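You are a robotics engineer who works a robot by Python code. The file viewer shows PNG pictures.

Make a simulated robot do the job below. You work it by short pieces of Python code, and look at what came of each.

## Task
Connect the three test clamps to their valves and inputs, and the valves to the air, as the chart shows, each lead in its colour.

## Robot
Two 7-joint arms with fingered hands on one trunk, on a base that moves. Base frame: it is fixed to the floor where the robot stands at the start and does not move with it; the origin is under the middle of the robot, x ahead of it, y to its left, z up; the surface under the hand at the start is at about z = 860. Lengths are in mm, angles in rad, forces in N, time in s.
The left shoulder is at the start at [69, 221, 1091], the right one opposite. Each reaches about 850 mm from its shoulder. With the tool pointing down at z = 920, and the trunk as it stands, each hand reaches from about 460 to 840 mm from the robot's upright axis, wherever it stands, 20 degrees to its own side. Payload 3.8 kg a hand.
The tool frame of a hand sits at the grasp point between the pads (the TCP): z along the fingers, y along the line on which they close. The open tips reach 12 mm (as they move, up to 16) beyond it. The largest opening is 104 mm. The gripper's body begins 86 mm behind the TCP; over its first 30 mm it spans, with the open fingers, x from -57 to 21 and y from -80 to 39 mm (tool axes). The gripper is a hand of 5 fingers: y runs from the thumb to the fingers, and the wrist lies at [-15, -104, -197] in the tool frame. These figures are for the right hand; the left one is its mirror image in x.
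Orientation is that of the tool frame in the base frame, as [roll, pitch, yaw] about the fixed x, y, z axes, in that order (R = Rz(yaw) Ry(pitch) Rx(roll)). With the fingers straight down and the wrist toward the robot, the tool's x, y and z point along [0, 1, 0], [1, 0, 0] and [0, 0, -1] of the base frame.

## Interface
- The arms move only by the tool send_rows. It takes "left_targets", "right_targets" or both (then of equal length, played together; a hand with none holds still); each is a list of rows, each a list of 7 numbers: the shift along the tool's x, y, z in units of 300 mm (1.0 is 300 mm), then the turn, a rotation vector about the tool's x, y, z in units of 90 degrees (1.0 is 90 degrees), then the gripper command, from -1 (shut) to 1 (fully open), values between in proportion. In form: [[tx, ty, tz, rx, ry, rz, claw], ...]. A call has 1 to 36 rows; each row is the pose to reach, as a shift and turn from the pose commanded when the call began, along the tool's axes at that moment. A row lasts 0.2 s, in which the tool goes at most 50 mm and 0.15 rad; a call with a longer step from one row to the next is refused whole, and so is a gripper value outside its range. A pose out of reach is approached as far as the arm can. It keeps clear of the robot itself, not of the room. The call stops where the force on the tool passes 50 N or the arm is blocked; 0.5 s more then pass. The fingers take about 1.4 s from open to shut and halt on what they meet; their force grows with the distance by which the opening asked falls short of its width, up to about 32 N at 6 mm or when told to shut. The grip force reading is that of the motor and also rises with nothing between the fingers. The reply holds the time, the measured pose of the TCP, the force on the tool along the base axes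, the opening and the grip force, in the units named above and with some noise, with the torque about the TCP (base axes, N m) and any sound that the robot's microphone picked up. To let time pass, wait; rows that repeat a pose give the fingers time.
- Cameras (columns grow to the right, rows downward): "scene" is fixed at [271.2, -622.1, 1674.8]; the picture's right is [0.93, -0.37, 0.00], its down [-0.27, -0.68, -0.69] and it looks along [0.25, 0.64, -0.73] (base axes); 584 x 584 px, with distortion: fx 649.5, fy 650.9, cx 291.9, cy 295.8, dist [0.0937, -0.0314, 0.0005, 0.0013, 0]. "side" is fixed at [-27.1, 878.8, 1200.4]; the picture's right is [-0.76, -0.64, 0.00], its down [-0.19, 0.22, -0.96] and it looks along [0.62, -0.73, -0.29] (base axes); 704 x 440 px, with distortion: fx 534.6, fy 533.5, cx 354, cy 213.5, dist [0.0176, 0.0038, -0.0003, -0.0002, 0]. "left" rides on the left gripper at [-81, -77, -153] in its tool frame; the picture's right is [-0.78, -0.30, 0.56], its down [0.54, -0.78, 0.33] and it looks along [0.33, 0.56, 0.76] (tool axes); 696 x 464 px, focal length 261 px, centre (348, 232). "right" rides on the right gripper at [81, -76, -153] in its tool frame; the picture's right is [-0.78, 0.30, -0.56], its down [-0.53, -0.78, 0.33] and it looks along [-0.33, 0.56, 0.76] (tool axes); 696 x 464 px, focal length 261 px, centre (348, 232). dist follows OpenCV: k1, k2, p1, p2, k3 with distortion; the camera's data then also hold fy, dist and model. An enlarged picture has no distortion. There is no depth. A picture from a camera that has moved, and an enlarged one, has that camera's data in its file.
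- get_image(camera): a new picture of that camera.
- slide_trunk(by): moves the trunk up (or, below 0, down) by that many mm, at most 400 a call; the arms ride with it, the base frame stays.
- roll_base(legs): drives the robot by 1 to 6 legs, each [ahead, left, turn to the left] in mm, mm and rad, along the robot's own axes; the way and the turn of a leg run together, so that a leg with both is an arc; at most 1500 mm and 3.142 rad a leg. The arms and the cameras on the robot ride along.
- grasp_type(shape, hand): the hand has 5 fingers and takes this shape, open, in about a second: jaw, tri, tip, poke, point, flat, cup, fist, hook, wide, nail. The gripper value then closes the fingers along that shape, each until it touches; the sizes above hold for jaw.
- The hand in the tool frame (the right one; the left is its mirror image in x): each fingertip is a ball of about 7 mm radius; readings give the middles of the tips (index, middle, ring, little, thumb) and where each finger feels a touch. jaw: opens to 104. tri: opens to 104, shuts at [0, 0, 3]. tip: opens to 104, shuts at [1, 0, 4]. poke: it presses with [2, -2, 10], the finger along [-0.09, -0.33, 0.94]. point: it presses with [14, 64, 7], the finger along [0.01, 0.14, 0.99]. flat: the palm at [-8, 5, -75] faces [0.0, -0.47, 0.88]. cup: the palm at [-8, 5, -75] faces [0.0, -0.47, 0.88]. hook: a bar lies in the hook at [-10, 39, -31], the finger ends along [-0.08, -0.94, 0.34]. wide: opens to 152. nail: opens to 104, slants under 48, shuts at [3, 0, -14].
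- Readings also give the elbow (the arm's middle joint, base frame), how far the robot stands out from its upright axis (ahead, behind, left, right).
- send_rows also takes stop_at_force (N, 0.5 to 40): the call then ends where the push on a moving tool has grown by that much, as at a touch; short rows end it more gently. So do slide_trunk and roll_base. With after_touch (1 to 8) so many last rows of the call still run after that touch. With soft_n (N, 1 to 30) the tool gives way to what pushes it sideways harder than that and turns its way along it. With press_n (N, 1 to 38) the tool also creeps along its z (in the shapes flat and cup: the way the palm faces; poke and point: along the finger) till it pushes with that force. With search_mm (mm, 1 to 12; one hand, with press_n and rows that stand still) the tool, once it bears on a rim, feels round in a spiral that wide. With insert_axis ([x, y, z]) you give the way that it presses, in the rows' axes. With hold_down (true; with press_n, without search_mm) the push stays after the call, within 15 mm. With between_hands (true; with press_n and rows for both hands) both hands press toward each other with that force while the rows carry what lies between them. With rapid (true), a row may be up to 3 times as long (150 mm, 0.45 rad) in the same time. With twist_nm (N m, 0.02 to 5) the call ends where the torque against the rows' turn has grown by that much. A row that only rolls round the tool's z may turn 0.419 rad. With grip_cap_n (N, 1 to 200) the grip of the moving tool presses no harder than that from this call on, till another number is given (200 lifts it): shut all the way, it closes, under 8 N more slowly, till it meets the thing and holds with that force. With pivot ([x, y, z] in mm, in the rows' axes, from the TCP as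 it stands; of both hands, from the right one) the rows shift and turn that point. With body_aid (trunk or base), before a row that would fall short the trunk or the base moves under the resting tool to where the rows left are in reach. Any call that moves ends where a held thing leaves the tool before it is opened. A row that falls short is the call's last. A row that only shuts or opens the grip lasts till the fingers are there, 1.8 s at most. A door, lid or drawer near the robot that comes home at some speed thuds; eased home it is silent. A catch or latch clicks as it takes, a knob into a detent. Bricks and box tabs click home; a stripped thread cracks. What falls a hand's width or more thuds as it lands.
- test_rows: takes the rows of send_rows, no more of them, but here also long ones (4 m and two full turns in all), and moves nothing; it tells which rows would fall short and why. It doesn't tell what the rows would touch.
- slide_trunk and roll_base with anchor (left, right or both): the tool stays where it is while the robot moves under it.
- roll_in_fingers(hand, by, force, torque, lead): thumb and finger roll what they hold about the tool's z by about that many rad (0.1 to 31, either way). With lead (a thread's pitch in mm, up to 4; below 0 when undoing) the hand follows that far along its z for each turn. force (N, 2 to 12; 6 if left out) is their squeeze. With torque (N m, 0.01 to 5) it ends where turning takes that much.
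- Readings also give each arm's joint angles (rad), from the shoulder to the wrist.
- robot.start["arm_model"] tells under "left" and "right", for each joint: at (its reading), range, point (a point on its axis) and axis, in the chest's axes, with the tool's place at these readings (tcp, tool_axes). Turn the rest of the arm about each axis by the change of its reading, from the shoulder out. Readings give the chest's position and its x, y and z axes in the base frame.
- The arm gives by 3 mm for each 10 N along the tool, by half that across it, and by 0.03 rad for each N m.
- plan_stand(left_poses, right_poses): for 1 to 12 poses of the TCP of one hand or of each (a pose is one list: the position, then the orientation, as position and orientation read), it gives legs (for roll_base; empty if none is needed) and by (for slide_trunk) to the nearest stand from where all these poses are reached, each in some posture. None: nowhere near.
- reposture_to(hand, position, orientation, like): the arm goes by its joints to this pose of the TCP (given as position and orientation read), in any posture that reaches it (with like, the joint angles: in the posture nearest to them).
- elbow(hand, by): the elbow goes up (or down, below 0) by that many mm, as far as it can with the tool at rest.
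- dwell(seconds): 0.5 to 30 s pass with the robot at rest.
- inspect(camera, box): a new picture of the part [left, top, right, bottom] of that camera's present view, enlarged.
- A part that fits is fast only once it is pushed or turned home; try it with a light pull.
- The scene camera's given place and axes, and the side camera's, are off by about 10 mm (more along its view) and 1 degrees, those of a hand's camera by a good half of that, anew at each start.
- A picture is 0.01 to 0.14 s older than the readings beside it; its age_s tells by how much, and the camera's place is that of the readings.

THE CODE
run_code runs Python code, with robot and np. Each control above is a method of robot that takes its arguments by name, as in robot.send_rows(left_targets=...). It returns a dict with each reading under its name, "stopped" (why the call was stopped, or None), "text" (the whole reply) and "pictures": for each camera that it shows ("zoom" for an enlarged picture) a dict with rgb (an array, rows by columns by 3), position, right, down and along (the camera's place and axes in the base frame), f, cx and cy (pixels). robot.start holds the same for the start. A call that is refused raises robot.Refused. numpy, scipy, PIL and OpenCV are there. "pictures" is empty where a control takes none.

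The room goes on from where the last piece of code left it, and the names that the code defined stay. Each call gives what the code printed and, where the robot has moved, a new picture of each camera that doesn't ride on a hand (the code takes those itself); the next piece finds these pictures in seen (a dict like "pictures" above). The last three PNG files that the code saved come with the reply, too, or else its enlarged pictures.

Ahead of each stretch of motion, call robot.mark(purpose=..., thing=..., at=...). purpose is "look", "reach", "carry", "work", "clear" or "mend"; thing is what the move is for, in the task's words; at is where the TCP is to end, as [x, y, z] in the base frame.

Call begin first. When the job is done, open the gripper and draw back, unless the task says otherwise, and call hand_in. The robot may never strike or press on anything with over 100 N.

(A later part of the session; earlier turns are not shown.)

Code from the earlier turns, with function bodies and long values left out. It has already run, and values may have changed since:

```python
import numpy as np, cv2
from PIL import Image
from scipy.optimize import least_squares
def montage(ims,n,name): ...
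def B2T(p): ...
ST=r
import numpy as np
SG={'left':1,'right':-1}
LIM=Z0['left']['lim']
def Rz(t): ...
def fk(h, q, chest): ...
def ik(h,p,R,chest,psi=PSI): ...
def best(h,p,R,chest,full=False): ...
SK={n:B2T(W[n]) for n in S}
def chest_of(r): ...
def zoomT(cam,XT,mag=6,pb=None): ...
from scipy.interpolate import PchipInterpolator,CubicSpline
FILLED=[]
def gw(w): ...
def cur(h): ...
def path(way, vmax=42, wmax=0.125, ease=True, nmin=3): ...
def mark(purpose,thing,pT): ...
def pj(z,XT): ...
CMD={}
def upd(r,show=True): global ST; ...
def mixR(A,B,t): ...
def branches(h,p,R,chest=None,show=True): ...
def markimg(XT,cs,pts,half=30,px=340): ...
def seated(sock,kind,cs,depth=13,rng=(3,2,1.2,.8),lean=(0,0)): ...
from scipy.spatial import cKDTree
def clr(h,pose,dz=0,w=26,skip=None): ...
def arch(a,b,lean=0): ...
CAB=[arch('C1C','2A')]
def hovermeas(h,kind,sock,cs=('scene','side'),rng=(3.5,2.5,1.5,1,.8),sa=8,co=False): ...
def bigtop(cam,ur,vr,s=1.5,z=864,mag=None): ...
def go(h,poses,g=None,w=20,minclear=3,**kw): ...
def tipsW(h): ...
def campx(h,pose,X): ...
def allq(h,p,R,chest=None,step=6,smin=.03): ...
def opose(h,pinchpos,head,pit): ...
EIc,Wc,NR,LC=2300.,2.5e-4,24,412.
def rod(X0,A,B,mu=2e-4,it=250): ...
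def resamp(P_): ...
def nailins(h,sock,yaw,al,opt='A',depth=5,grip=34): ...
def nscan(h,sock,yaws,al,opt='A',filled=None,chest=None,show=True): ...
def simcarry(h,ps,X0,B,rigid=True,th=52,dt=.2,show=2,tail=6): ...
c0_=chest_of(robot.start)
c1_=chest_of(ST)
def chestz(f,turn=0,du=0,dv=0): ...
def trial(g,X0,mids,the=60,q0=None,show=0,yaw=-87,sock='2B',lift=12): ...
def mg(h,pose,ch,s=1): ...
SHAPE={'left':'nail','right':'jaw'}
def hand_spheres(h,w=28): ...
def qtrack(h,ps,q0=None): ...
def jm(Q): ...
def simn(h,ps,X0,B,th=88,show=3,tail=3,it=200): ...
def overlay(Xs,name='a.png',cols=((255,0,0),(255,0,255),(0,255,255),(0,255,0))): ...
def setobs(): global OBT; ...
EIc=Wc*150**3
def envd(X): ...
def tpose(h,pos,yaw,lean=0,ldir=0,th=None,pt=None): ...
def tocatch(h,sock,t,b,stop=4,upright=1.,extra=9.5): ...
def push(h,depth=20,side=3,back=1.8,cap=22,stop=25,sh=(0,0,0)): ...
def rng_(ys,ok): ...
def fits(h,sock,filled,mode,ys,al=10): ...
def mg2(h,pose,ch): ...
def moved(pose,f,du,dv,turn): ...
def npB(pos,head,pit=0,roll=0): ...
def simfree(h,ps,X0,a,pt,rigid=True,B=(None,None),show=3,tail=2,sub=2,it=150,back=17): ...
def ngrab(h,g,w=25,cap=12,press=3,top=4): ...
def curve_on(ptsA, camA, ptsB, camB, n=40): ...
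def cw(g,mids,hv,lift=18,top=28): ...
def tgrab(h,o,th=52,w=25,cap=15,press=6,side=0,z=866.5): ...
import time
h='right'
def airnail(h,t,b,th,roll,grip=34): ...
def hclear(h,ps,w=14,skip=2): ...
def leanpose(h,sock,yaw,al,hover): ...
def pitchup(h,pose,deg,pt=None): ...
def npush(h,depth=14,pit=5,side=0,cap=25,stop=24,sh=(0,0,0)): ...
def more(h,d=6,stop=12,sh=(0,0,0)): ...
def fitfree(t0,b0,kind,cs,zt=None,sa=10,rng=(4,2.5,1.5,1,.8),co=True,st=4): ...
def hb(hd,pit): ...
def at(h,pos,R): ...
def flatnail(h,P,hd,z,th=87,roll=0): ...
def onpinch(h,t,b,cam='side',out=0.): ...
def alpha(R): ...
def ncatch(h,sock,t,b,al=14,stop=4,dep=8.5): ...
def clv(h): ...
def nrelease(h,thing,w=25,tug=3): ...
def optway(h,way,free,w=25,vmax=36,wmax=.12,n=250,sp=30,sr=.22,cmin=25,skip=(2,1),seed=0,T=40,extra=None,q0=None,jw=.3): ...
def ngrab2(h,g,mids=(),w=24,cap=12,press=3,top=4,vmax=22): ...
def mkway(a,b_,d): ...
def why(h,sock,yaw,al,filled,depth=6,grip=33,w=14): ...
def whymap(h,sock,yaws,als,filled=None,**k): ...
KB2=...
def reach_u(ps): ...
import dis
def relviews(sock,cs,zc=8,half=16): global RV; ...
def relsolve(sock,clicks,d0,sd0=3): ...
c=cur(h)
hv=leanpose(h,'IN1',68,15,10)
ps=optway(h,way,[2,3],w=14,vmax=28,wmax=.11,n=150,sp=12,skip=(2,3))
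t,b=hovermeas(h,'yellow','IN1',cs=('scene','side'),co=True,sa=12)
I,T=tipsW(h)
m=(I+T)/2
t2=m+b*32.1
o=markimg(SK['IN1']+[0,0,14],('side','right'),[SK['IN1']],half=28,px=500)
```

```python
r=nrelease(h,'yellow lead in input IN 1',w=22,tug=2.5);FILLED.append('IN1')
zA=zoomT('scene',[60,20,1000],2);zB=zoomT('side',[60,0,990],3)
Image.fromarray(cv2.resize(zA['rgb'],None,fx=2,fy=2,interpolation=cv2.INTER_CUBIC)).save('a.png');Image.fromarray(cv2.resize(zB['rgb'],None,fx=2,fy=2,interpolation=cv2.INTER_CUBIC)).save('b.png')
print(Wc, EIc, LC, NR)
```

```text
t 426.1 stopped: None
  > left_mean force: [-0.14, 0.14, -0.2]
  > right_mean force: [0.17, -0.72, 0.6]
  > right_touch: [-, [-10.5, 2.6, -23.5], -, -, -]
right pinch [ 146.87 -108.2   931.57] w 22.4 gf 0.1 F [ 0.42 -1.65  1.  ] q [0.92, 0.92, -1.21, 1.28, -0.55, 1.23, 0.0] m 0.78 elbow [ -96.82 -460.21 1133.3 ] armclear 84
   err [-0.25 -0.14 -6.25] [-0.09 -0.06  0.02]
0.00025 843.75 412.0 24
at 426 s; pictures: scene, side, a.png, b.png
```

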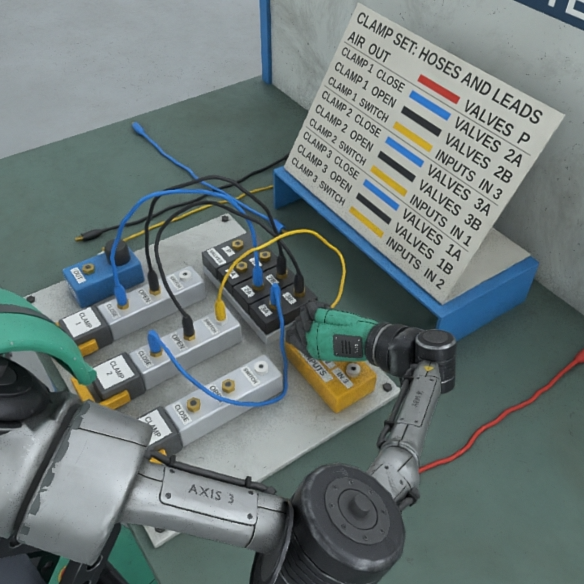

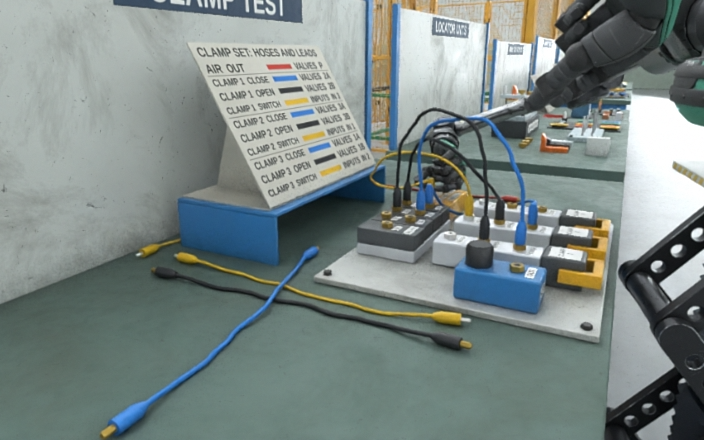

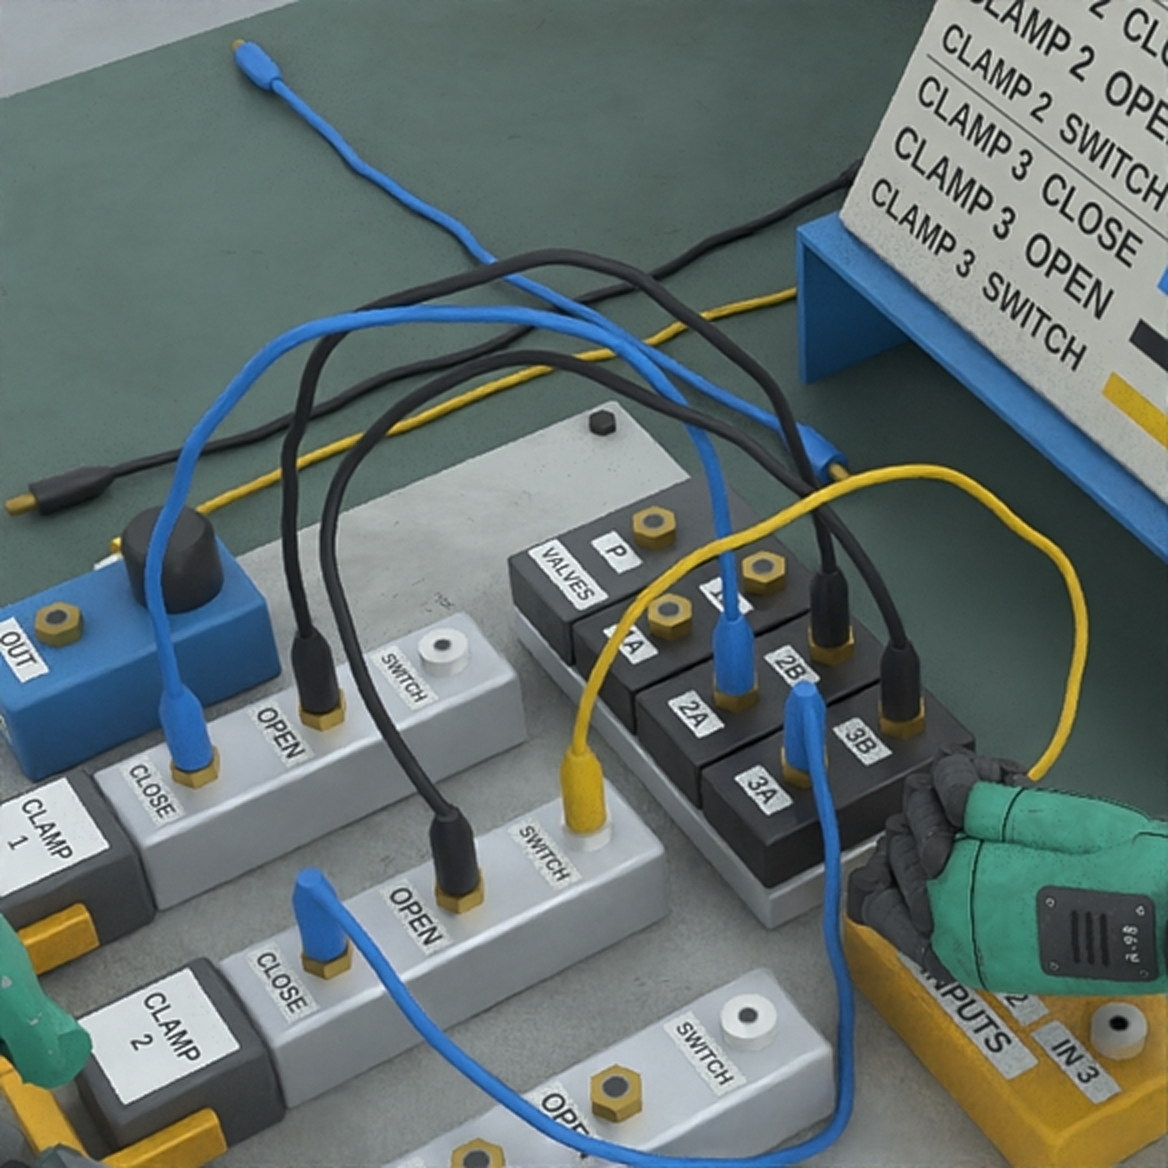

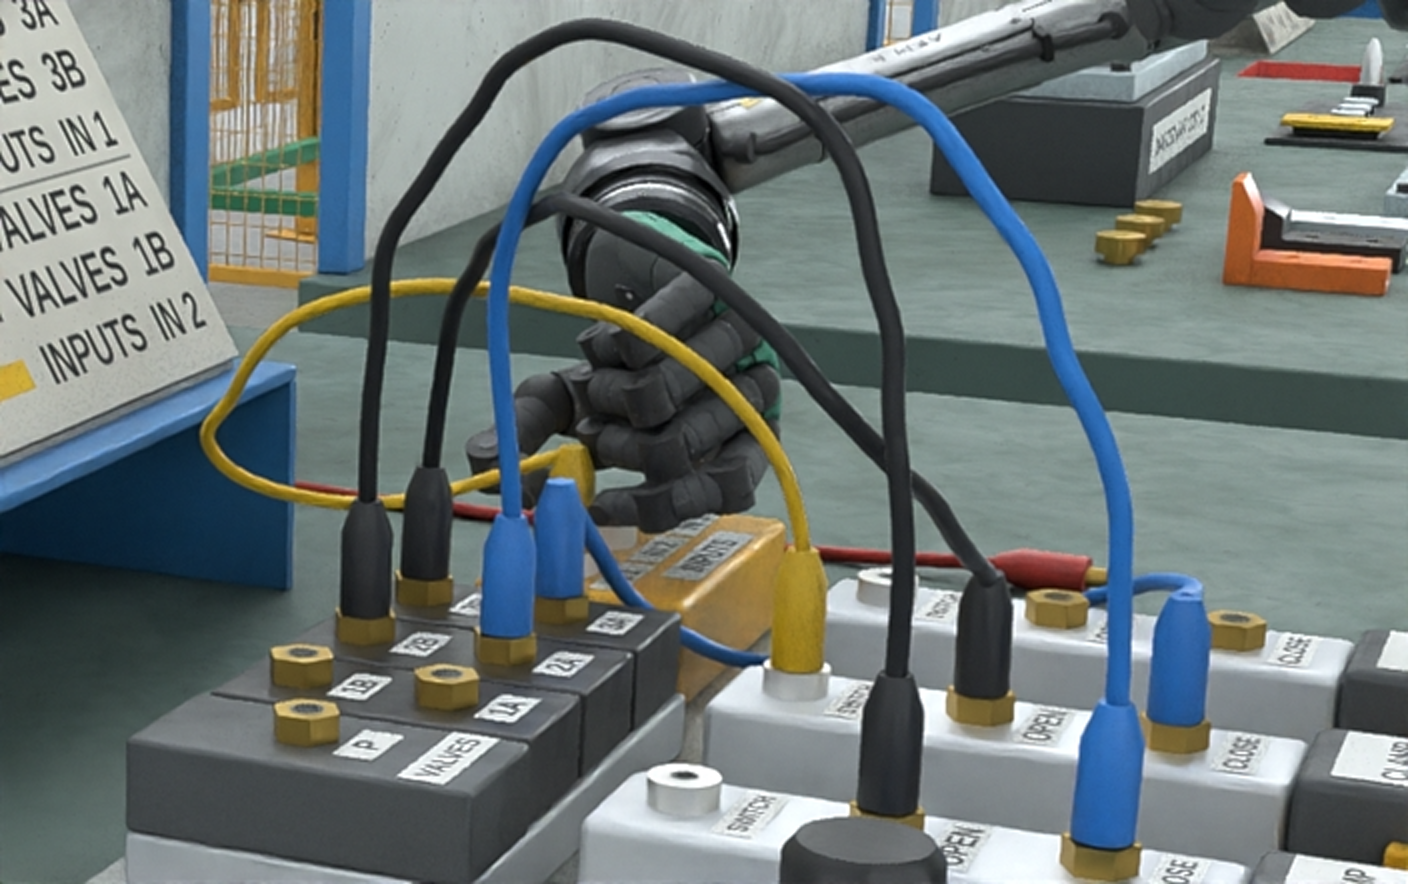

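```python
def dense(P_,n=200):
    P_=np.array(P_,float);t_=np.r_[0,np.cumsum(np.linalg.norm(np.diff(P_,axis=0),axis=1))];return PchipInterpolator(t_,P_)(np.linspace(0,t_[-1],n))
def fitcab(a,b,obs,X0):
    A,B=[SK[k]+[0,0,36] if isinstance(k,str) else np.array(k,float) for k in(a,b)];X0=dense(X0,17);D=[(z,dense(np.array(px)/s,400)) for z,px,s in obs];TR=[cKDTree(d) for z,d in D]
    def r(x):
        X=np.r_[[A],x.reshape(-1,3),[B]];o=[(np.linalg.norm(np.diff(X,axis=0),axis=1)-410/16)/3,(X[2:]-2*X[1:-1]+X[:-2]).ravel()/8]
        for (z,d),tr in zip(D,TR):
            uv=pj(z,X[1:-1]);i=np.clip(tr.query(uv)[1],1,398);tg=d[i+1]-d[i-1];tg/=np.linalg.norm(tg,axis=1)[:,None];e=uv-d[i];o.append((e[:,0]*tg[:,1]-e[:,1]*tg[:,0])/2)
        return np.concatenate(o)
    s=least_squares(r,X0[1:-1].ravel(),loss='soft_l1');X=np.r_[[A],s.x.reshape(-1,3),[B]];print(a,b,'rms %.1f'%np.sqrt(np.mean(s.fun**2)),X[2:-2:2].round().astype(int).tolist());return X
def two(pa,pb):return [(zA,pa,2),(zB,pb,2)]
CAB=[fitcab('C1C','2A',two([(178,690),(155,590),(190,450),(260,360),(360,318),(500,315),(610,340),(690,410),(722,510),(733,620)],[(1118,700),(1115,480),(1060,350),(1020,240),(910,95),(800,83),(620,100),(540,160),(498,290),(512,515)]),arch('C1C','2A')),
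fitcab('C1O','2B',two([(303,635),(290,460),(320,350),(430,290),(560,256),(660,295),(770,385),(820,500),(828,572)],[(898,675),(895,350),(860,190),(790,95),(600,27),(500,70),(390,240),(368,500)]),arch('C1O','2B')),
fitcab('C2O','3B',two([(447,810),(375,710),(330,540),(360,450),(430,385),(530,356),(650,395),(770,460),(860,555),(900,645)],[(990,578),(900,470),(800,365),(700,265),(560,203),(490,245),(450,320),(432,465)]),CAB[2]),
fitcab('C2S','IN1',two([(578,750),(600,670),(670,575),(780,520),(900,470),(970,485),(1060,555),(1082,630),(1065,730),(1035,778),(985,820)],[(803,548),(775,450),(690,350),(580,305),(440,286),(310,310),(240,380),(208,440),(260,485),(380,502),(480,480),(562,455)]),[SK['C2S']+[0,0,36],(60,-20,1000),(130,-40,1015),(220,-70,990),(240,-110,950),(190,-125,940),SK['IN1']+[0,0,36]]),
fitcab('C2C','3A',two([(315,880),(370,955),(450,1060),(560,1135),(700,1170),(800,1160),(842,1100),(845,980),(830,840),(808,695)],[(1195,590),(1150,580),(1090,592),(900,640),(770,660),(700,645),(630,600),(590,535),(562,485)]),KB2)]
setobs();overlay([resamp(x) for x in CAB[:4]],'b.png')
def armcab(h,ps,Q=None,chest=None):
    Q=qtrack(h,ps) if Q is None else Q;chest=chest or chest_of(ST);o=[]
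    for q,(p,R) in zip(Q,ps):
        E_=fk(h,q,chest)['E'];Wp=p+R@[15*SG[h],-104,-197];X=E_+np.outer(np.linspace(0,1,14),Wp-E_);o.append((OBT.query(X)[0]-np.linspace(55,32,14)).min())
    return np.array(o)
print(fk(h,np.array(ST['right_joint angles']) if 'right_joint angles' in ST else np.zeros(7),chest_of(ST)).keys(),[k for k in ST if 'joint' in k])
```

```text
C1C 2A rms 0.4 [[-73, 100, 1008], [-52, 99, 1056], [-23, 86, 1097], [26, 73, 1104], [74, 53, 1094], [109, 31, 1064], [120, 16, 1015]]
C1O 2B rms 0.4 [[-19, 99, 1009], [-11, 94, 1060], [18, 83, 1101], [65, 66, 1114], [111, 51, 1099], [144, 34, 1061], [159, 15, 1015]]
C2O 3B rms 0.4 [[-24, 31, 975], [-15, 73, 1004], [15, 93, 1039], [58, 80, 1064], [95, 46, 1063], [127, 9, 1044], [150, -22, 1009]]
C2S IN1 rms 0.5 [[56, -15, 1003], [104, -15, 1024], [156, -15, 1025], [204, -21, 1008], [237, -42, 972], [226, -74, 940], [186, -106, 936]]
C2C 3A rms 0.4 [[-72, -70, 945], [-62, -121, 932], [-32, -161, 917], [13, -176, 896], [58, -157, 883], [87, -114, 893], [107, -75, 921]]
dict_keys(['S', 'E', 'W', 'R3', 'R4', 'R5', 'R7', 'R', 'p']) ['left_joint angles', 'right_joint angles', "left joints allow a turn about the tool's z of", "right joints allow a turn about the tool's z of"]
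at 426 s; pictures: b.png
```

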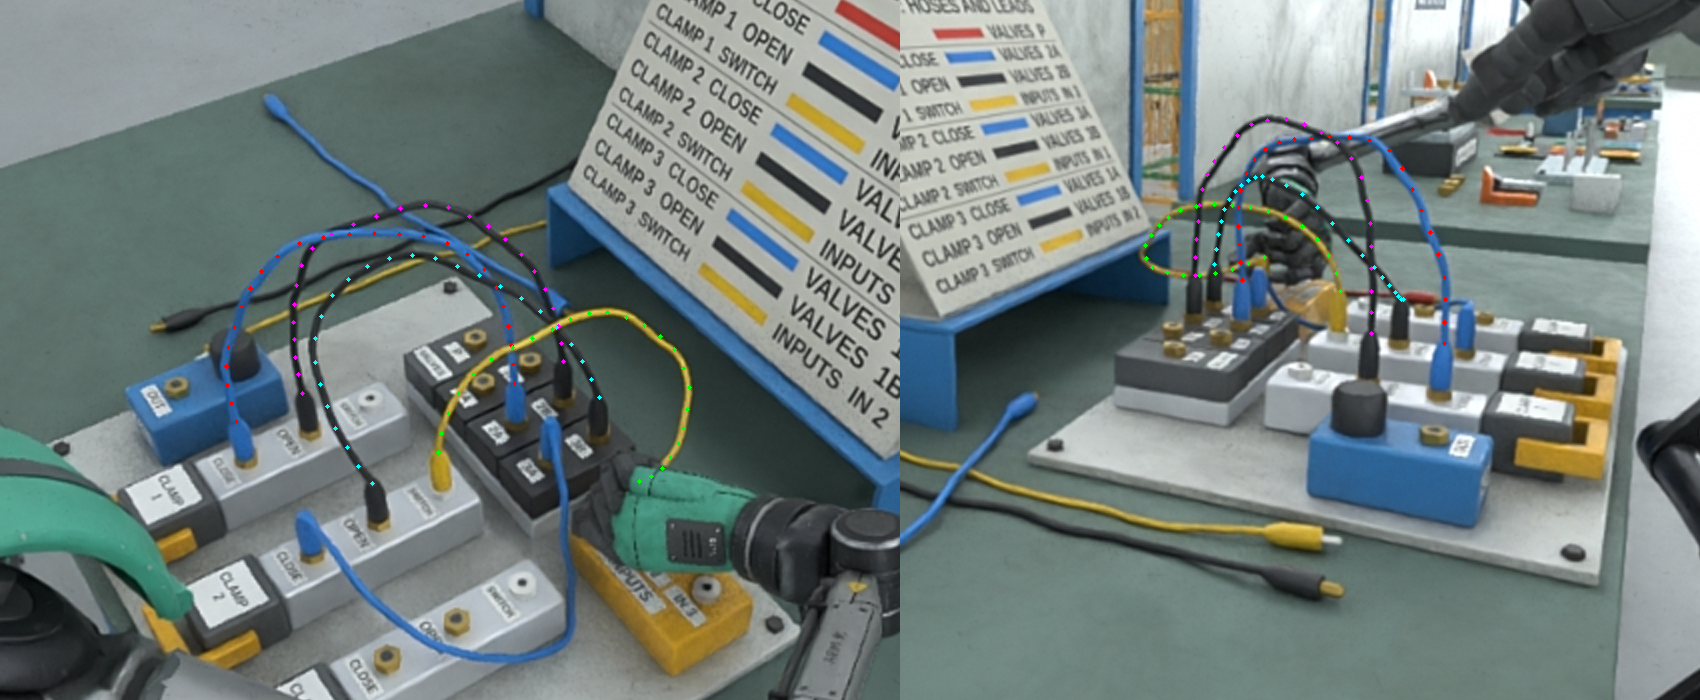

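```python
YT,YB=fitfree(np.array([-59,275,868.]),hb(180,0),'yellow',('side','scene'),860.3,sa=10,st=8)
KT,KB_=fitfree(np.array([-74,340,868.]),hb(180,0),'black',('side','scene'),860.3,sa=10,st=8)
Image.fromarray(bigtop('side',(-150,560),(150,680),s=1.4,mag=1.6)).save('a.png')
for th in(70,80,88):
    g=flatnail(h,YT-YB*32+[0,25,0],180,868.3,th,0);print(th);clr(h,g,w=23);print('hand-cable',hclear(h,[g],23));b_=branches(h,*g);print([armcab(h,[g],[v[1]]).round() for v in b_.values()])
```

```text
tip [-53.33 277.89 869.17] pinch [-20.06 284.86 868.52] heading -168.2 pitch -1.1 [45, 13] [0.14 0.22 0.13 0.33 0.41]
tip [-70.51 339.61 868.43] pinch [-36.58 337.57 869.02] heading 176.6 pitch 1.0 [27, 31] [0.16 0.14 0.1  0.27 0.21]
70
clear env 2 table [  3.  39. -16.] | nuts 91 [  3. -42. -40.] | plugs 105 [ -15. -104. -197.]
hand-cable [0.73]
[]
80
clear env 2 table [  3.  39. -16.] | nuts 79 [  85.  -83. -162.] | plugs 99 [ -15. -104. -197.]
hand-cable [0.66]
[]
88
clear env 2 table [  3.  39. -16.] | nuts 70 [  85.  -83. -162.] | plugs 96 [ -15. -104. -197.]
hand-cable [0.61]
   q6+1 -0.03 [1.15, -0.44, -1.55, 0.55, -1.67, 0.74, 2.67] elbow [-119.92  -86.88 1140.97]
   q6-1 -0.03 [1.15, -0.44, -1.55, 0.55, 1.47, -0.74, -0.47] elbow [-119.92  -86.88 1140.97]
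[array([-32.]), array([-32.])]
at 426 s; pictures: m.png, a.png
```

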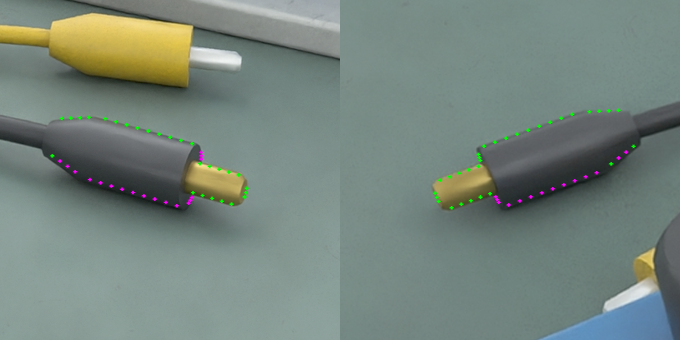

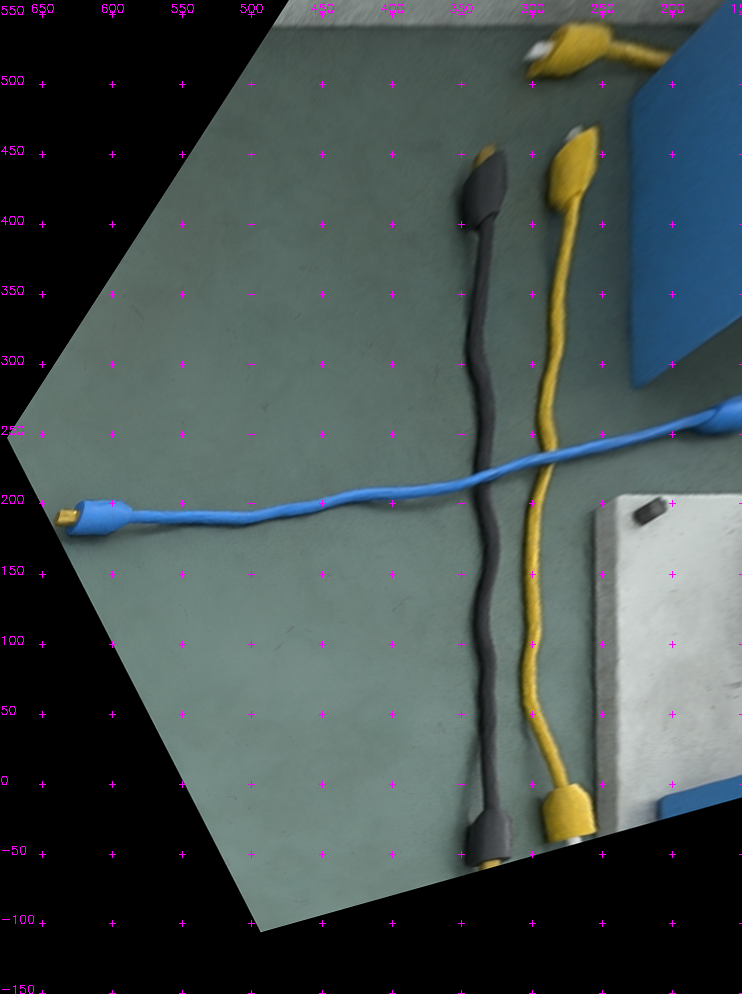

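```python
def stance(v,hd,f=0,back=0):
    r_=np.radians(hd);u=-234-(121*np.cos(r_)+103*abs(np.sin(r_)))-back;return chestz(f,hd+13.7,u+376,v-43),u
def marg(h,pose,ch,cab=True):
    q,s=best(h,*pose,ch,True);k=np.flatnonzero((s>0)&(q[:,1]<2.2)&(q[:,1]>-1.75))
    if not len(k):return '  -     '
    k=k[np.argsort(-s[k])][:40];ac=np.array([armcab(h,[pose],[q[i]],ch)[0] for i in k[::4]]);i=np.argmax(np.minimum(s[k[::4]],.4)+np.minimum(ac,30)/100)
    return '%.2f/%-3.0f'%(s[k[::4]][i],min(ac[i],99))
SHAPE['left']='nail'
PS={'R yLn':('right',flatnail('right',np.array([-20,303,0]),-172,868,78)),'R 2nd':('right',flatnail('right',np.array([-80,370,0]),130,868,78)),'R C3S':('right',nailins('right','C3S',60,18)),'R IN2':('right',nailins('right','IN2',45,18)),'R C3C':('right',nailins('right','C3C',55,16)),'R IN3':('right',nailins('right','IN3',45,18)),'R red':('right',flatnail('right',np.array([27,-360,0]),175,868,80)),
'L k2n':('left',flatnail('left',np.array([-37,338,0]),177,868,78)),'L 1B':('left',nailins('left','1B',-55,16)),'L 1A':('left',nailins('left','1A',-45,16)),'L C1S':('left',nailins('left','C1S',-88,26))}
SHAPE['left']='tip'
print(' '*14+' '.join('%-8s'%k for k in PS))
for v in(40,110,180,250):
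    for hd in(-14,0,14):
        ch,u=stance(v,hd);print('%4d %3d %4d '%(v,hd,u),' '.join(marg(h_,p_,ch) for h_,p_ in PS.values()))
```

```text
R yLn    R 2nd    R C3S    R IN2    R C3C    R IN3    R red    L k2n    L 1B     L 1A     L C1S   
  40 -14 -376    -        -      0.75/99  0.76/99  0.69/99  0.63/99  0.63/99  0.72/99  0.77/99  0.63/99  0.72/99 
  40   0 -355  0.12/-33 0.09/30  0.86/99  0.84/99  0.46/99  0.83/99  0.78/99  0.81/99  0.77/99  0.63/99  0.66/99 
  40  14 -376  0.46/-27 0.18/26  0.76/99  0.85/99  0.40/99  0.85/99  0.86/99  0.78/99  0.53/99  0.60/99  0.45/99 
 110 -14 -376  0.02/-34 0.15/56  0.57/99  0.52/99  0.79/99    -        -      0.60/99  0.77/99  0.66/99  0.81/99 
 110   0 -355  0.41/-34 0.35/22  0.70/99  0.75/99  0.60/99  0.62/99  0.65/99  0.70/99  0.77/99  0.65/99  0.75/99 
 110  14 -376  0.41/-19 0.30/20  0.72/99  0.77/99  0.55/99  0.64/99  0.70/99  0.85/99  0.39/99  0.61/99  0.51/99 
 180 -14 -376  0.29/-38 0.39/54  0.36/99    -      0.60/99    -        -      0.54/99  0.77/99  0.67/99  0.89/99 
 180   0 -355  0.40/-17 0.40/23  0.51/99  0.52/99  0.67/99  0.34/99  0.34/99  0.65/99  0.75/99  0.66/99  0.81/99 
 180  14 -376  0.44/-19 0.31/38  0.50/99  0.54/99  0.65/99  0.38/99  0.49/99  0.90/99  0.13/99  0.53/99  0.35/99 
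 250 -14 -376  0.41/-13 0.62/57  0.02/99    -      0.39/99    -        -      0.53/99  0.77/99  0.69/99  0.94/99 
 250   0 -355  0.40/-25 0.40/25  0.29/99    -      0.46/99    -        -      0.64/99  0.54/99  0.65/99  0.62/99 
 250  14 -376  0.56/-29 0.27/32  0.30/99  0.24/99  0.44/99    -        -      0.95/99    -      0.33/99  0.09/99
at 426 s; pictures: none, as the robot has not moved
```

```python
for v,hd in((150,0),(150,14),(200,0),(200,14)):
  ch,u=stance(v,hd)
  for th in(74,86):
    pose=flatnail('right',np.array([-22,300,0]),-172,868,th);q,s=best('right',*pose,ch,True);k=np.flatnonzero((s>.08)&(q[:,5]>0))
    ac=np.array([armcab('right',[pose],[q[i]],ch)[0] for i in k]);j=np.argsort(-ac)[:2]
    print(v,hd,th,[(round(ac[i]),round(s[k[i]],2),q[k[i]].round(1).tolist(),fk('right',q[k[i]],ch)['E'].round().tolist()) for i in j])
print(LIM)
```

```text
150 0 74 [(7, np.float64(0.1), [1.7, -0.2, -2.5, 1.3, 0.1, 0.6, 1.8], [-48.0, -4.0, 1269.0]), (2, np.float64(0.15), [1.7, -0.1, -2.4, 1.3, -0.1, 0.6, 1.9], [-46.0, -13.0, 1261.0])]
150 0 86 [(12, np.float64(0.12), [1.8, -0.1, -2.4, 1.5, -0.0, 0.3, 1.7], [-48.0, -12.0, 1290.0]), (7, np.float64(0.16), [1.8, -0.1, -2.4, 1.5, -0.2, 0.3, 1.9], [-45.0, -22.0, 1282.0])]
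150 14 74 [(8, np.float64(0.1), [1.8, 0.1, -2.5, 1.5, -0.0, 0.4, 1.8], [-13.0, -11.0, 1276.0]), (2, np.float64(0.16), [1.7, 0.2, -2.4, 1.5, -0.2, 0.5, 1.9], [-11.0, -21.0, 1267.0])]
150 14 86 [(13, np.float64(0.1), [1.8, 0.2, -2.5, 1.6, -0.2, 0.2, 1.9], [-14.0, -16.0, 1294.0]), (7, np.float64(0.15), [1.8, 0.2, -2.4, 1.6, -0.5, 0.2, 2.2], [-11.0, -27.0, 1284.0])]
200 0 74 [(15, np.float64(0.08), [1.8, -0.0, -2.5, 1.4, 0.1, 0.5, 1.7], [-42.0, 7.0, 1281.0]), (10, np.float64(0.13), [1.7, -0.0, -2.4, 1.4, -0.1, 0.5, 1.8], [-41.0, -3.0, 1273.0])]
200 0 86 [(18, np.float64(0.08), [1.8, -0.0, -2.5, 1.6, 0.0, 0.3, 1.6], [-44.0, -1.0, 1301.0]), (12, np.float64(0.13), [1.8, 0.0, -2.4, 1.6, -0.2, 0.3, 1.8], [-42.0, -12.0, 1292.0])]
200 14 74 [(8, np.float64(0.12), [1.8, 0.3, -2.4, 1.6, -0.2, 0.4, 1.9], [-8.0, -12.0, 1277.0]), (2, np.float64(0.18), [1.7, 0.3, -2.4, 1.6, -0.3, 0.4, 2.0], [-8.0, -22.0, 1267.0])]
200 14 86 [(12, np.float64(0.1), [1.8, 0.3, -2.5, 1.8, -0.5, 0.2, 2.1], [-10.0, -18.0, 1292.0]), (6, np.float64(0.15), [1.8, 0.4, -2.4, 1.8, -0.8, 0.2, 2.3], [-9.0, -30.0, 1282.0])]
[[-1.15  2.97]
 [-0.4   2.57]
 [-2.57  2.57]
 [ 0.03  2.51]
 [-2.86  2.86]
 [-2.01  2.01]
 [-3.    3.  ]]
at 426 s; pictures: none, as the robot has not moved
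```

```python
WT,WB=fitfree(np.array([505,310,868.]),hb(100,0),'yellow',('side',),860.3,sa=15,st=15)
z=zoomT('side',[470,280,880],4);Image.fromarray(cv2.resize(z['rgb'],None,fx=2,fy=2,interpolation=cv2.INTER_CUBIC)).save('a.png')
z2=zoomT('scene',[520,-260,870],4);Image.fromarray(z2['rgb']).save('b.png')
print(c0_[0],c1_[0]);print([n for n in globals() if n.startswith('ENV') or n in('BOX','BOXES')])
```

```text
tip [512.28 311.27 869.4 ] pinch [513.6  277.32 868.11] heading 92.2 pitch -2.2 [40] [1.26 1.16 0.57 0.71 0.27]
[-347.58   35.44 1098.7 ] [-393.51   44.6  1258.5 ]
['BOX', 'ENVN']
at 426 s; pictures: m.png, a.png, b.png
```

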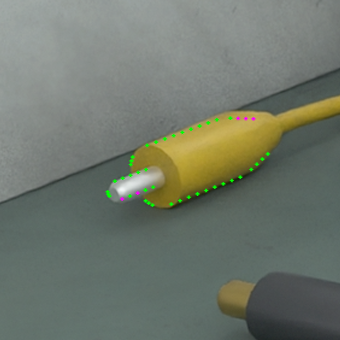

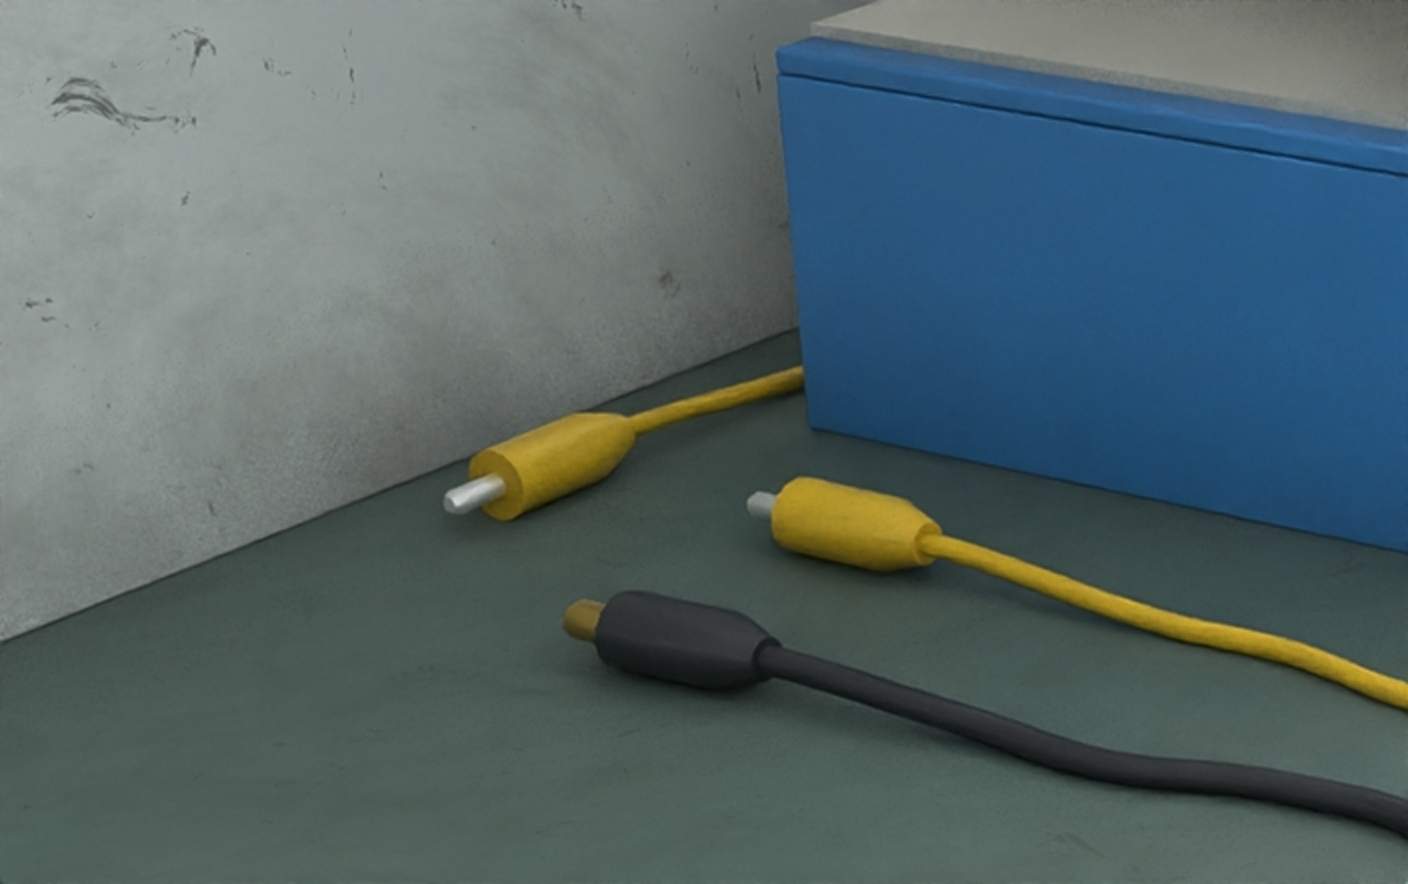

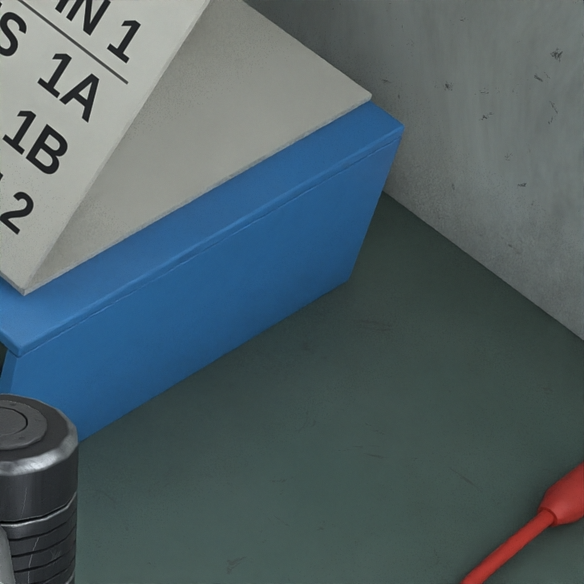

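```python
chN,uN=stance(100,8);print(uN)
SHAPE['left']='nail'
for sp in((-80,370),(-120,370),(-120,410),(-60,410),(-160,380)):
    print(sp,' | '.join('%d R %s L %s'%(hd,marg('right',flatnail('right',np.array([*sp,0]),hd,868,72),chN),marg('left',flatnail('left',np.array([*sp,0]),hd,868,82),chN)) for hd in(110,130,150,170)))
print(' '.join(k+' '+marg(h_,p_,chN) for k,(h_,p_) in PS.items()))
for sp,hd in(((-120,-430),-135),((-70,-480),-110),((225,-310),-10),((-130,-340),-150)):print(sp,marg('right',flatnail('right',np.array([*sp,0]),hd,868,78),chN))
SHAPE['left']='tip'
print([l for l in r['text'].split('\n') if l.startswith(('trunk','robot x','stands'))])
```

```text
-368.15726571661673
Traceback (most recent call last):
  File "code278", line 5, in <module>
    print(sp,' | '.join('%d R %s L %s'%(hd,marg('right',flatnail('right',np.array([*sp,0]),hd,868,72),chN),marg('left',flatnail('left',np.array([*sp,0]),hd,868,82),chN)) for hd in(110,130,150,170)))
             ~~~~~~~~~~^^^^^^^^^^^^^^^^^^^^^^^^^^^^^^^^^^^^^^^^^^^^^^^^^^^^^^^^^^^^^^^^^^^^^^^^^^^^^^^^^^^^^^^^^^^^^^^^^^^^^^^^^^^^^^^^^^^^^^^^^^^^^^^^^^^^^^^^^^^^^^^^^^^^^^^^^^^^^^^^^^^^^^^^^^^^^^
  File "code278", line 5, in <genexpr>
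    print(sp,' | '.join('%d R %s L %s'%(hd,marg('right',flatnail('right',np.array([*sp,0]),hd,868,72),chN),marg('left',flatnail('left',np.array([*sp,0]),hd,868,82),chN)) for hd in(110,130,150,170)))
                                           ~~~~^^^^^^^^^^^^^^^^^^^^^^^^^^^^^^^^^^^^^^^^^^^^^^^^^^^^^^^^^^^
  File "code275", line 5, in marg
    q,s=best(h,*pose,ch,True);k=np.flatnonzero((s>0)&(q[:,1]<2.2)&(q[:,1]>-1.75))
        ~~~~^^^^^^^^^^^^^^^^^
TypeError: 'numpy.ndarray' object is not callable
at 426 s; pictures: none, as the robot has not moved
```

```python
print(type(best));
import traceback
try: best('right',*PS['R C3S'][1],chN,True)
except Exception: traceback.print_exc()
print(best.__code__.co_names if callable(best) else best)
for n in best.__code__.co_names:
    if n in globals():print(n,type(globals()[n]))
```

```text
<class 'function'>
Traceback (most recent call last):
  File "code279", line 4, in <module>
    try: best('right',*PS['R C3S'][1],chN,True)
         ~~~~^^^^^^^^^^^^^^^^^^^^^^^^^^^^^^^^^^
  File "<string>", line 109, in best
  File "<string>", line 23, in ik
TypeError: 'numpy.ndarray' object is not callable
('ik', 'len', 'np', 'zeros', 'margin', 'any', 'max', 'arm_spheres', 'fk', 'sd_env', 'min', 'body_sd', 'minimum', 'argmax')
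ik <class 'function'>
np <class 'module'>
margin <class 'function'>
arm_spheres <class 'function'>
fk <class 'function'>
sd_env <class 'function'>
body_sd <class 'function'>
at 426 s; pictures: none, as the robot has not moved
```

```python
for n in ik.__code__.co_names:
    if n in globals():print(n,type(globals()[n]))
def names_used(f,seen_=None):
    o=set(f.co_names)
    for c_ in f.co_consts:
        if hasattr(c_,'co_names'):o|=names_used(c_)
    return o
import types
use={}
for n,f in list(globals().items()):
    if isinstance(f,types.FunctionType) and f.__globals__ is globals():
        for m in names_used(f.__code__):
            if m in globals() and not isinstance(globals()[m],(types.FunctionType,types.ModuleType,type)):use.setdefault(m,[]).append(n)
for m,l in use.items():print(m,type(globals()[m]).__name__,l[:5])
```

```text
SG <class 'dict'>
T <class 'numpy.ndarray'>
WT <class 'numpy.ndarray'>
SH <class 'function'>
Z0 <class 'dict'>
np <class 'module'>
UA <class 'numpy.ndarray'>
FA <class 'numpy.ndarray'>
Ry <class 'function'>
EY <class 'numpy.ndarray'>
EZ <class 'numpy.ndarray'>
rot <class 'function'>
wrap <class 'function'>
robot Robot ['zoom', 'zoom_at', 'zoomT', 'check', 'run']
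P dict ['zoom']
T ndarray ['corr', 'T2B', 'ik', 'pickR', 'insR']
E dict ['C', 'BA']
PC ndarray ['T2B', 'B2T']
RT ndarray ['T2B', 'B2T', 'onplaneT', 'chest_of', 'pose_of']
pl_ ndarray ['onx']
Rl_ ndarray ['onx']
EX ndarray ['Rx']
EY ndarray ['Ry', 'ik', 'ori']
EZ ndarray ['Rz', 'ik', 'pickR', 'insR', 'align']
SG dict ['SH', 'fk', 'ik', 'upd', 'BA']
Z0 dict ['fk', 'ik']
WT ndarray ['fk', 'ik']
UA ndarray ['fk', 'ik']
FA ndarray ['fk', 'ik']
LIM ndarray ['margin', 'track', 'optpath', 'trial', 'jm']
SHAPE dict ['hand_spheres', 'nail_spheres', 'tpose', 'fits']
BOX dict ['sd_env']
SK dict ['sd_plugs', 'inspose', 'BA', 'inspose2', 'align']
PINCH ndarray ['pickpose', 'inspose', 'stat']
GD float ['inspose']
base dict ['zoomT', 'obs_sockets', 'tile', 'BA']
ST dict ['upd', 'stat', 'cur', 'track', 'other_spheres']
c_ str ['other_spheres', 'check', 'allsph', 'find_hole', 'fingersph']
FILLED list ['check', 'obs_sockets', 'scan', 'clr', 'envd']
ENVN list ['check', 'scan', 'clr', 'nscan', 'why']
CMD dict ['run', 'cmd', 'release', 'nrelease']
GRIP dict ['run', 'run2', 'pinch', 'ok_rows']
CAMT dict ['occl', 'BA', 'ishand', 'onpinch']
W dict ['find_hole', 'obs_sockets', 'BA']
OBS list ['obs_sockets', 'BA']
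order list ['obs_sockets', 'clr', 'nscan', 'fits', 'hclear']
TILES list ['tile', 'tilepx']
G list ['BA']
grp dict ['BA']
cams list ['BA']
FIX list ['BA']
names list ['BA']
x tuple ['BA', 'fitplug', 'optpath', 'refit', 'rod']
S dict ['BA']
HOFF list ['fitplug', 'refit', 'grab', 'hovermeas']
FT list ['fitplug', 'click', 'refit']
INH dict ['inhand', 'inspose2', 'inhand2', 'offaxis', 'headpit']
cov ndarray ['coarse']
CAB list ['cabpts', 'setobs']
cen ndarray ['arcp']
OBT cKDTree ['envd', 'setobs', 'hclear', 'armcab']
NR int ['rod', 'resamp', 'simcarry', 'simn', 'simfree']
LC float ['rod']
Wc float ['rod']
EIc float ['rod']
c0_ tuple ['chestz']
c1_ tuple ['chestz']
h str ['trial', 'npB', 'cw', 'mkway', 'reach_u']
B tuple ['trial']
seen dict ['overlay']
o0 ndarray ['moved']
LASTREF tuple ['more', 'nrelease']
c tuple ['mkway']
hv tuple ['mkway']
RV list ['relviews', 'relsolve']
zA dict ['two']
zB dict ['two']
at 426 s; pictures: none, as the robot has not moved
```

```python
YW_T,YW_B=WT.copy(),WB.copy()
ins=[(i.opname,i.argval) for i in dis.get_instructions(fk)];k=[i for i,x_ in enumerate(ins) if x_[1]=='WT'][0];print(ins[k-6:k+8])
for h_ in('left','right'):
    m=robot.start['arm_model'][h_];J=m['joints'] if 'joints' in m else m;print(m.keys() if isinstance(m,dict) else type(m))
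m=robot.start['arm_model']['right'];print(str(m)[:1500])
```

```text
[('LOAD_GLOBAL', 'dict'), ('LOAD_FAST_LOAD_FAST', ('Sp', 'Ep')), ('LOAD_FAST_LOAD_FAST', ('Wp', 'R3')), ('LOAD_FAST_LOAD_FAST', ('R4', 'R5')), ('LOAD_FAST_LOAD_FAST', ('R7', 'Rt')), ('LOAD_FAST_LOAD_FAST', ('Wp', 'Rt')), ('LOAD_GLOBAL', 'WT'), ('LOAD_FAST', 'h'), ('CALL', 1), ('BINARY_OP', 4), ('BINARY_OP', 10), ('LOAD_CONST', ('S', 'E', 'W', 'R3', 'R4', 'R5', 'R7', 'R', 'p')), ('CALL_KW', 9), ('RETURN_VALUE', None)]
dict_keys(['at', 'range', 'point', 'axis', 'slides', 'tcp', 'tool_axes'])
dict_keys(['at', 'range', 'point', 'axis', 'slides', 'tcp', 'tool_axes'])
{'at': [1.89403, 0.8608, -1.16396, 1.62734, -1.90642, 1.57935, -2.44608], 'range': [[-1.15192, 2.96706], [-0.40143, 2.56563], [-2.56563, 2.56563], [0.03491, 2.51327], [-2.86234, 2.86234], [-2.00713, 2.00713], [-3.00197, 3.00197]], 'point': [[39.6, -152.1, 0.2], [39.6, -221.1, 0.2], [93.7, -287.5, 18.4], [235.9, -424.8, 78.4], [307.4, -379.0, 146.8], [418.6, -236.2, 277.0], [460.0, -236.2, 240.8]], 'axis': [[0.0, -1.0, 0.0], [0.3179, 0.0, -0.9481], [0.618, -0.7584, 0.2072], [-0.5765, -0.258, 0.7753], [0.4987, 0.6405, 0.584], [-0.4213, 0.7679, -0.4825], [0.7532, 0.0, -0.6577]], 'slides': [False, False, False, False, False, False, False], 'tcp': [561.4, -221.2, 105.5], 'tool_axes': [[0.0002, 1.0, 0.0002], [0.9786, -0.0002, 0.2057], [0.2057, 0.0001, -0.9786]]}
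at 426 s; pictures: none, as the robot has not moved
```

```python
WT=lambda h:np.array([15.*SG[h],-104.5,-197.2])
for h_ in SG:print(fk(h_,np.array(ST[h_+'_joint angles']),chest_of(ST))['p']-cur(h_)[0])
KEEP={n:globals()[n] for n in use if n not in('T','x','c','c_','h','hv','B','ST','E','W','SK','CAMT','OBT','CAB','LASTREF','RV','seen','zA','zB','cov','cen','o0','P')}
SHAPE['left']='nail'
for sp in((-80,370),(-120,370),(-120,410),(-60,410),(-160,380)):
    print(sp,' | '.join('%d R %s L %s'%(hd,marg('right',flatnail('right',np.array([*sp,0]),hd,868,72),chN),marg('left',flatnail('left',np.array([*sp,0]),hd,868,82),chN)) for hd in(110,130,150,170)))
print(' '.join(k+' '+marg(h_,p_,chN) for k,(h_,p_) in PS.items()))
for sp,hd in(((-120,-430),-135),((-70,-480),-110),((225,-310),-10),((-130,-340),-150)):print(sp,marg('right',flatnail('right',np.array([*sp,0]),hd,868,78),chN))
SHAPE['left']='tip'
print([l for l in r['text'].split('\n') if l.startswith(('trunk','robot x','stands'))])
```

```text
[-1.31  0.02  1.72]
[-0.09 -0.36  1.77]
(-80, 370) 110 R 0.40/23  L 0.52/99  | 130 R 0.38/10  L 0.61/99  | 150 R 0.30/8   L 0.72/99  | 170 R 0.19/19  L 0.74/99 
(-120, 370) 110 R 0.38/45  L 0.54/99  | 130 R 0.47/25  L 0.61/99  | 150 R 0.26/23  L 0.66/99  | 170 R 0.17/31  L 0.60/99 
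(-120, 410) 110 R 0.25/46  L 0.49/99  | 130 R 0.33/22  L 0.60/99  | 150 R 0.34/10  L 0.69/99  | 170 R 0.06/34  L 0.67/99 
(-60, 410) 110 R 0.26/23  L 0.47/99  | 130 R 0.15/32  L 0.57/99  | 150 R 0.23/4   L 0.68/99  | 170 R 0.07/31  L 0.81/99 
(-160, 380) 110 R   -      L 0.53/99  | 130 R 0.39/36  L 0.56/99  | 150 R 0.45/23  L 0.54/99  | 170 R 0.17/36  L 0.49/99 
R yLn 0.44/-27 R 2nd 0.40/18  R C3S 0.75/99  R IN2 0.79/99  R C3C 0.54/99  R IN3 0.67/99  R red 0.70/99  L k2n 0.88/99  L 1B 0.67/99  L 1A 0.63/99  L C1S 0.63/99 
(-120, -430) 0.60/99 
(-70, -480) 0.58/99 
(225, -310) 0.64/93 
(-130, -340) 0.79/99 
['trunk travel left (down, up): [-324.0, 132.0]', 'robot x, y, heading: [30.3, -114.3, 0.473]', 'stands out: [537.0, 364.0, 622.0, 505.0]']
at 426 s; pictures: none, as the robot has not moved
```

```python
h='right';c=cur(h);e=at(h,(20,-270,1110),Rz(np.radians(-12))@pitchup(h,c,12)[1])
way=[c,(c[0]-c[1][:,2]*36+[0,0,6],c[1]),at(h,(95,-200,1030),mixR(c[1],e[1],.4)),e]
ps=path(way,vmax=36);print(hclear(h,ps,22).round())
mark('clear','yellow lead in input IN 1',e[0])
r=go(h,ps,gw(22),w=22,minclear=-5)
t,b,tl0=seated('IN1','yellow',('scene','side','right'))
def basepos():
    x_,y_,a_=ST['robot x, y, heading'];return B2T(np.array([x_,y_,0.]))[:2],np.degrees(a_)-13.6
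def baseto(u,v,hd,**kw):
    p0,h0=basepos();m=np.radians((h0+hd)/2);d=np.array([u,v])-p0;leg=[float(d@[np.cos(m),np.sin(m)]),float(d@[-np.sin(m),np.cos(m)]),float(np.radians(hd-h0))];print('leg',leg)
    r=upd(robot.roll_base(legs=[leg],**kw));CMD['left']=CMD['right']=None;print(basepos());return r
print(basepos(),[k for k in ST if 'robot' in k])
```

```text
[  0.  21.  48.  77. 106. 134. 159. 182. 198. 202.]
10 rows; min: hand 22@0, plugs -1@0, arm 91@0, other 474@0, body 217@9, joint% 44@9 inputs  jump 0.29 qend [0.9, 1.85, -1.05, 2.07, -0.33, 1.15, 0.32]
t 428.5 stopped: None
right pinch [  29.63 -255.62 1102.57] w 22.3 gf 0.1 F [0.22 0.05 1.  ] q [1.0, 1.84, -1.12, 2.08, -0.36, 1.16, 0.36] m 0.44 elbow [-267.53 -573.75 1292.9 ] armclear 301
   err [0.91 0.59 0.94] [-0.07 -0.15  0.16]
IN1 depth 14.1 lean [ 0.31 -0.6 ] edges [0, 8, 20] sd [0.46 0.64 1.32 0.53 1.03]
(array([-374.38,  -75.99]), np.float64(13.500903709687938)) ['robot x, y, heading']
at 429 s; pictures: scene, side, 1376_zoom.png, 1377_zoom.png, 1379_zoom.png
```

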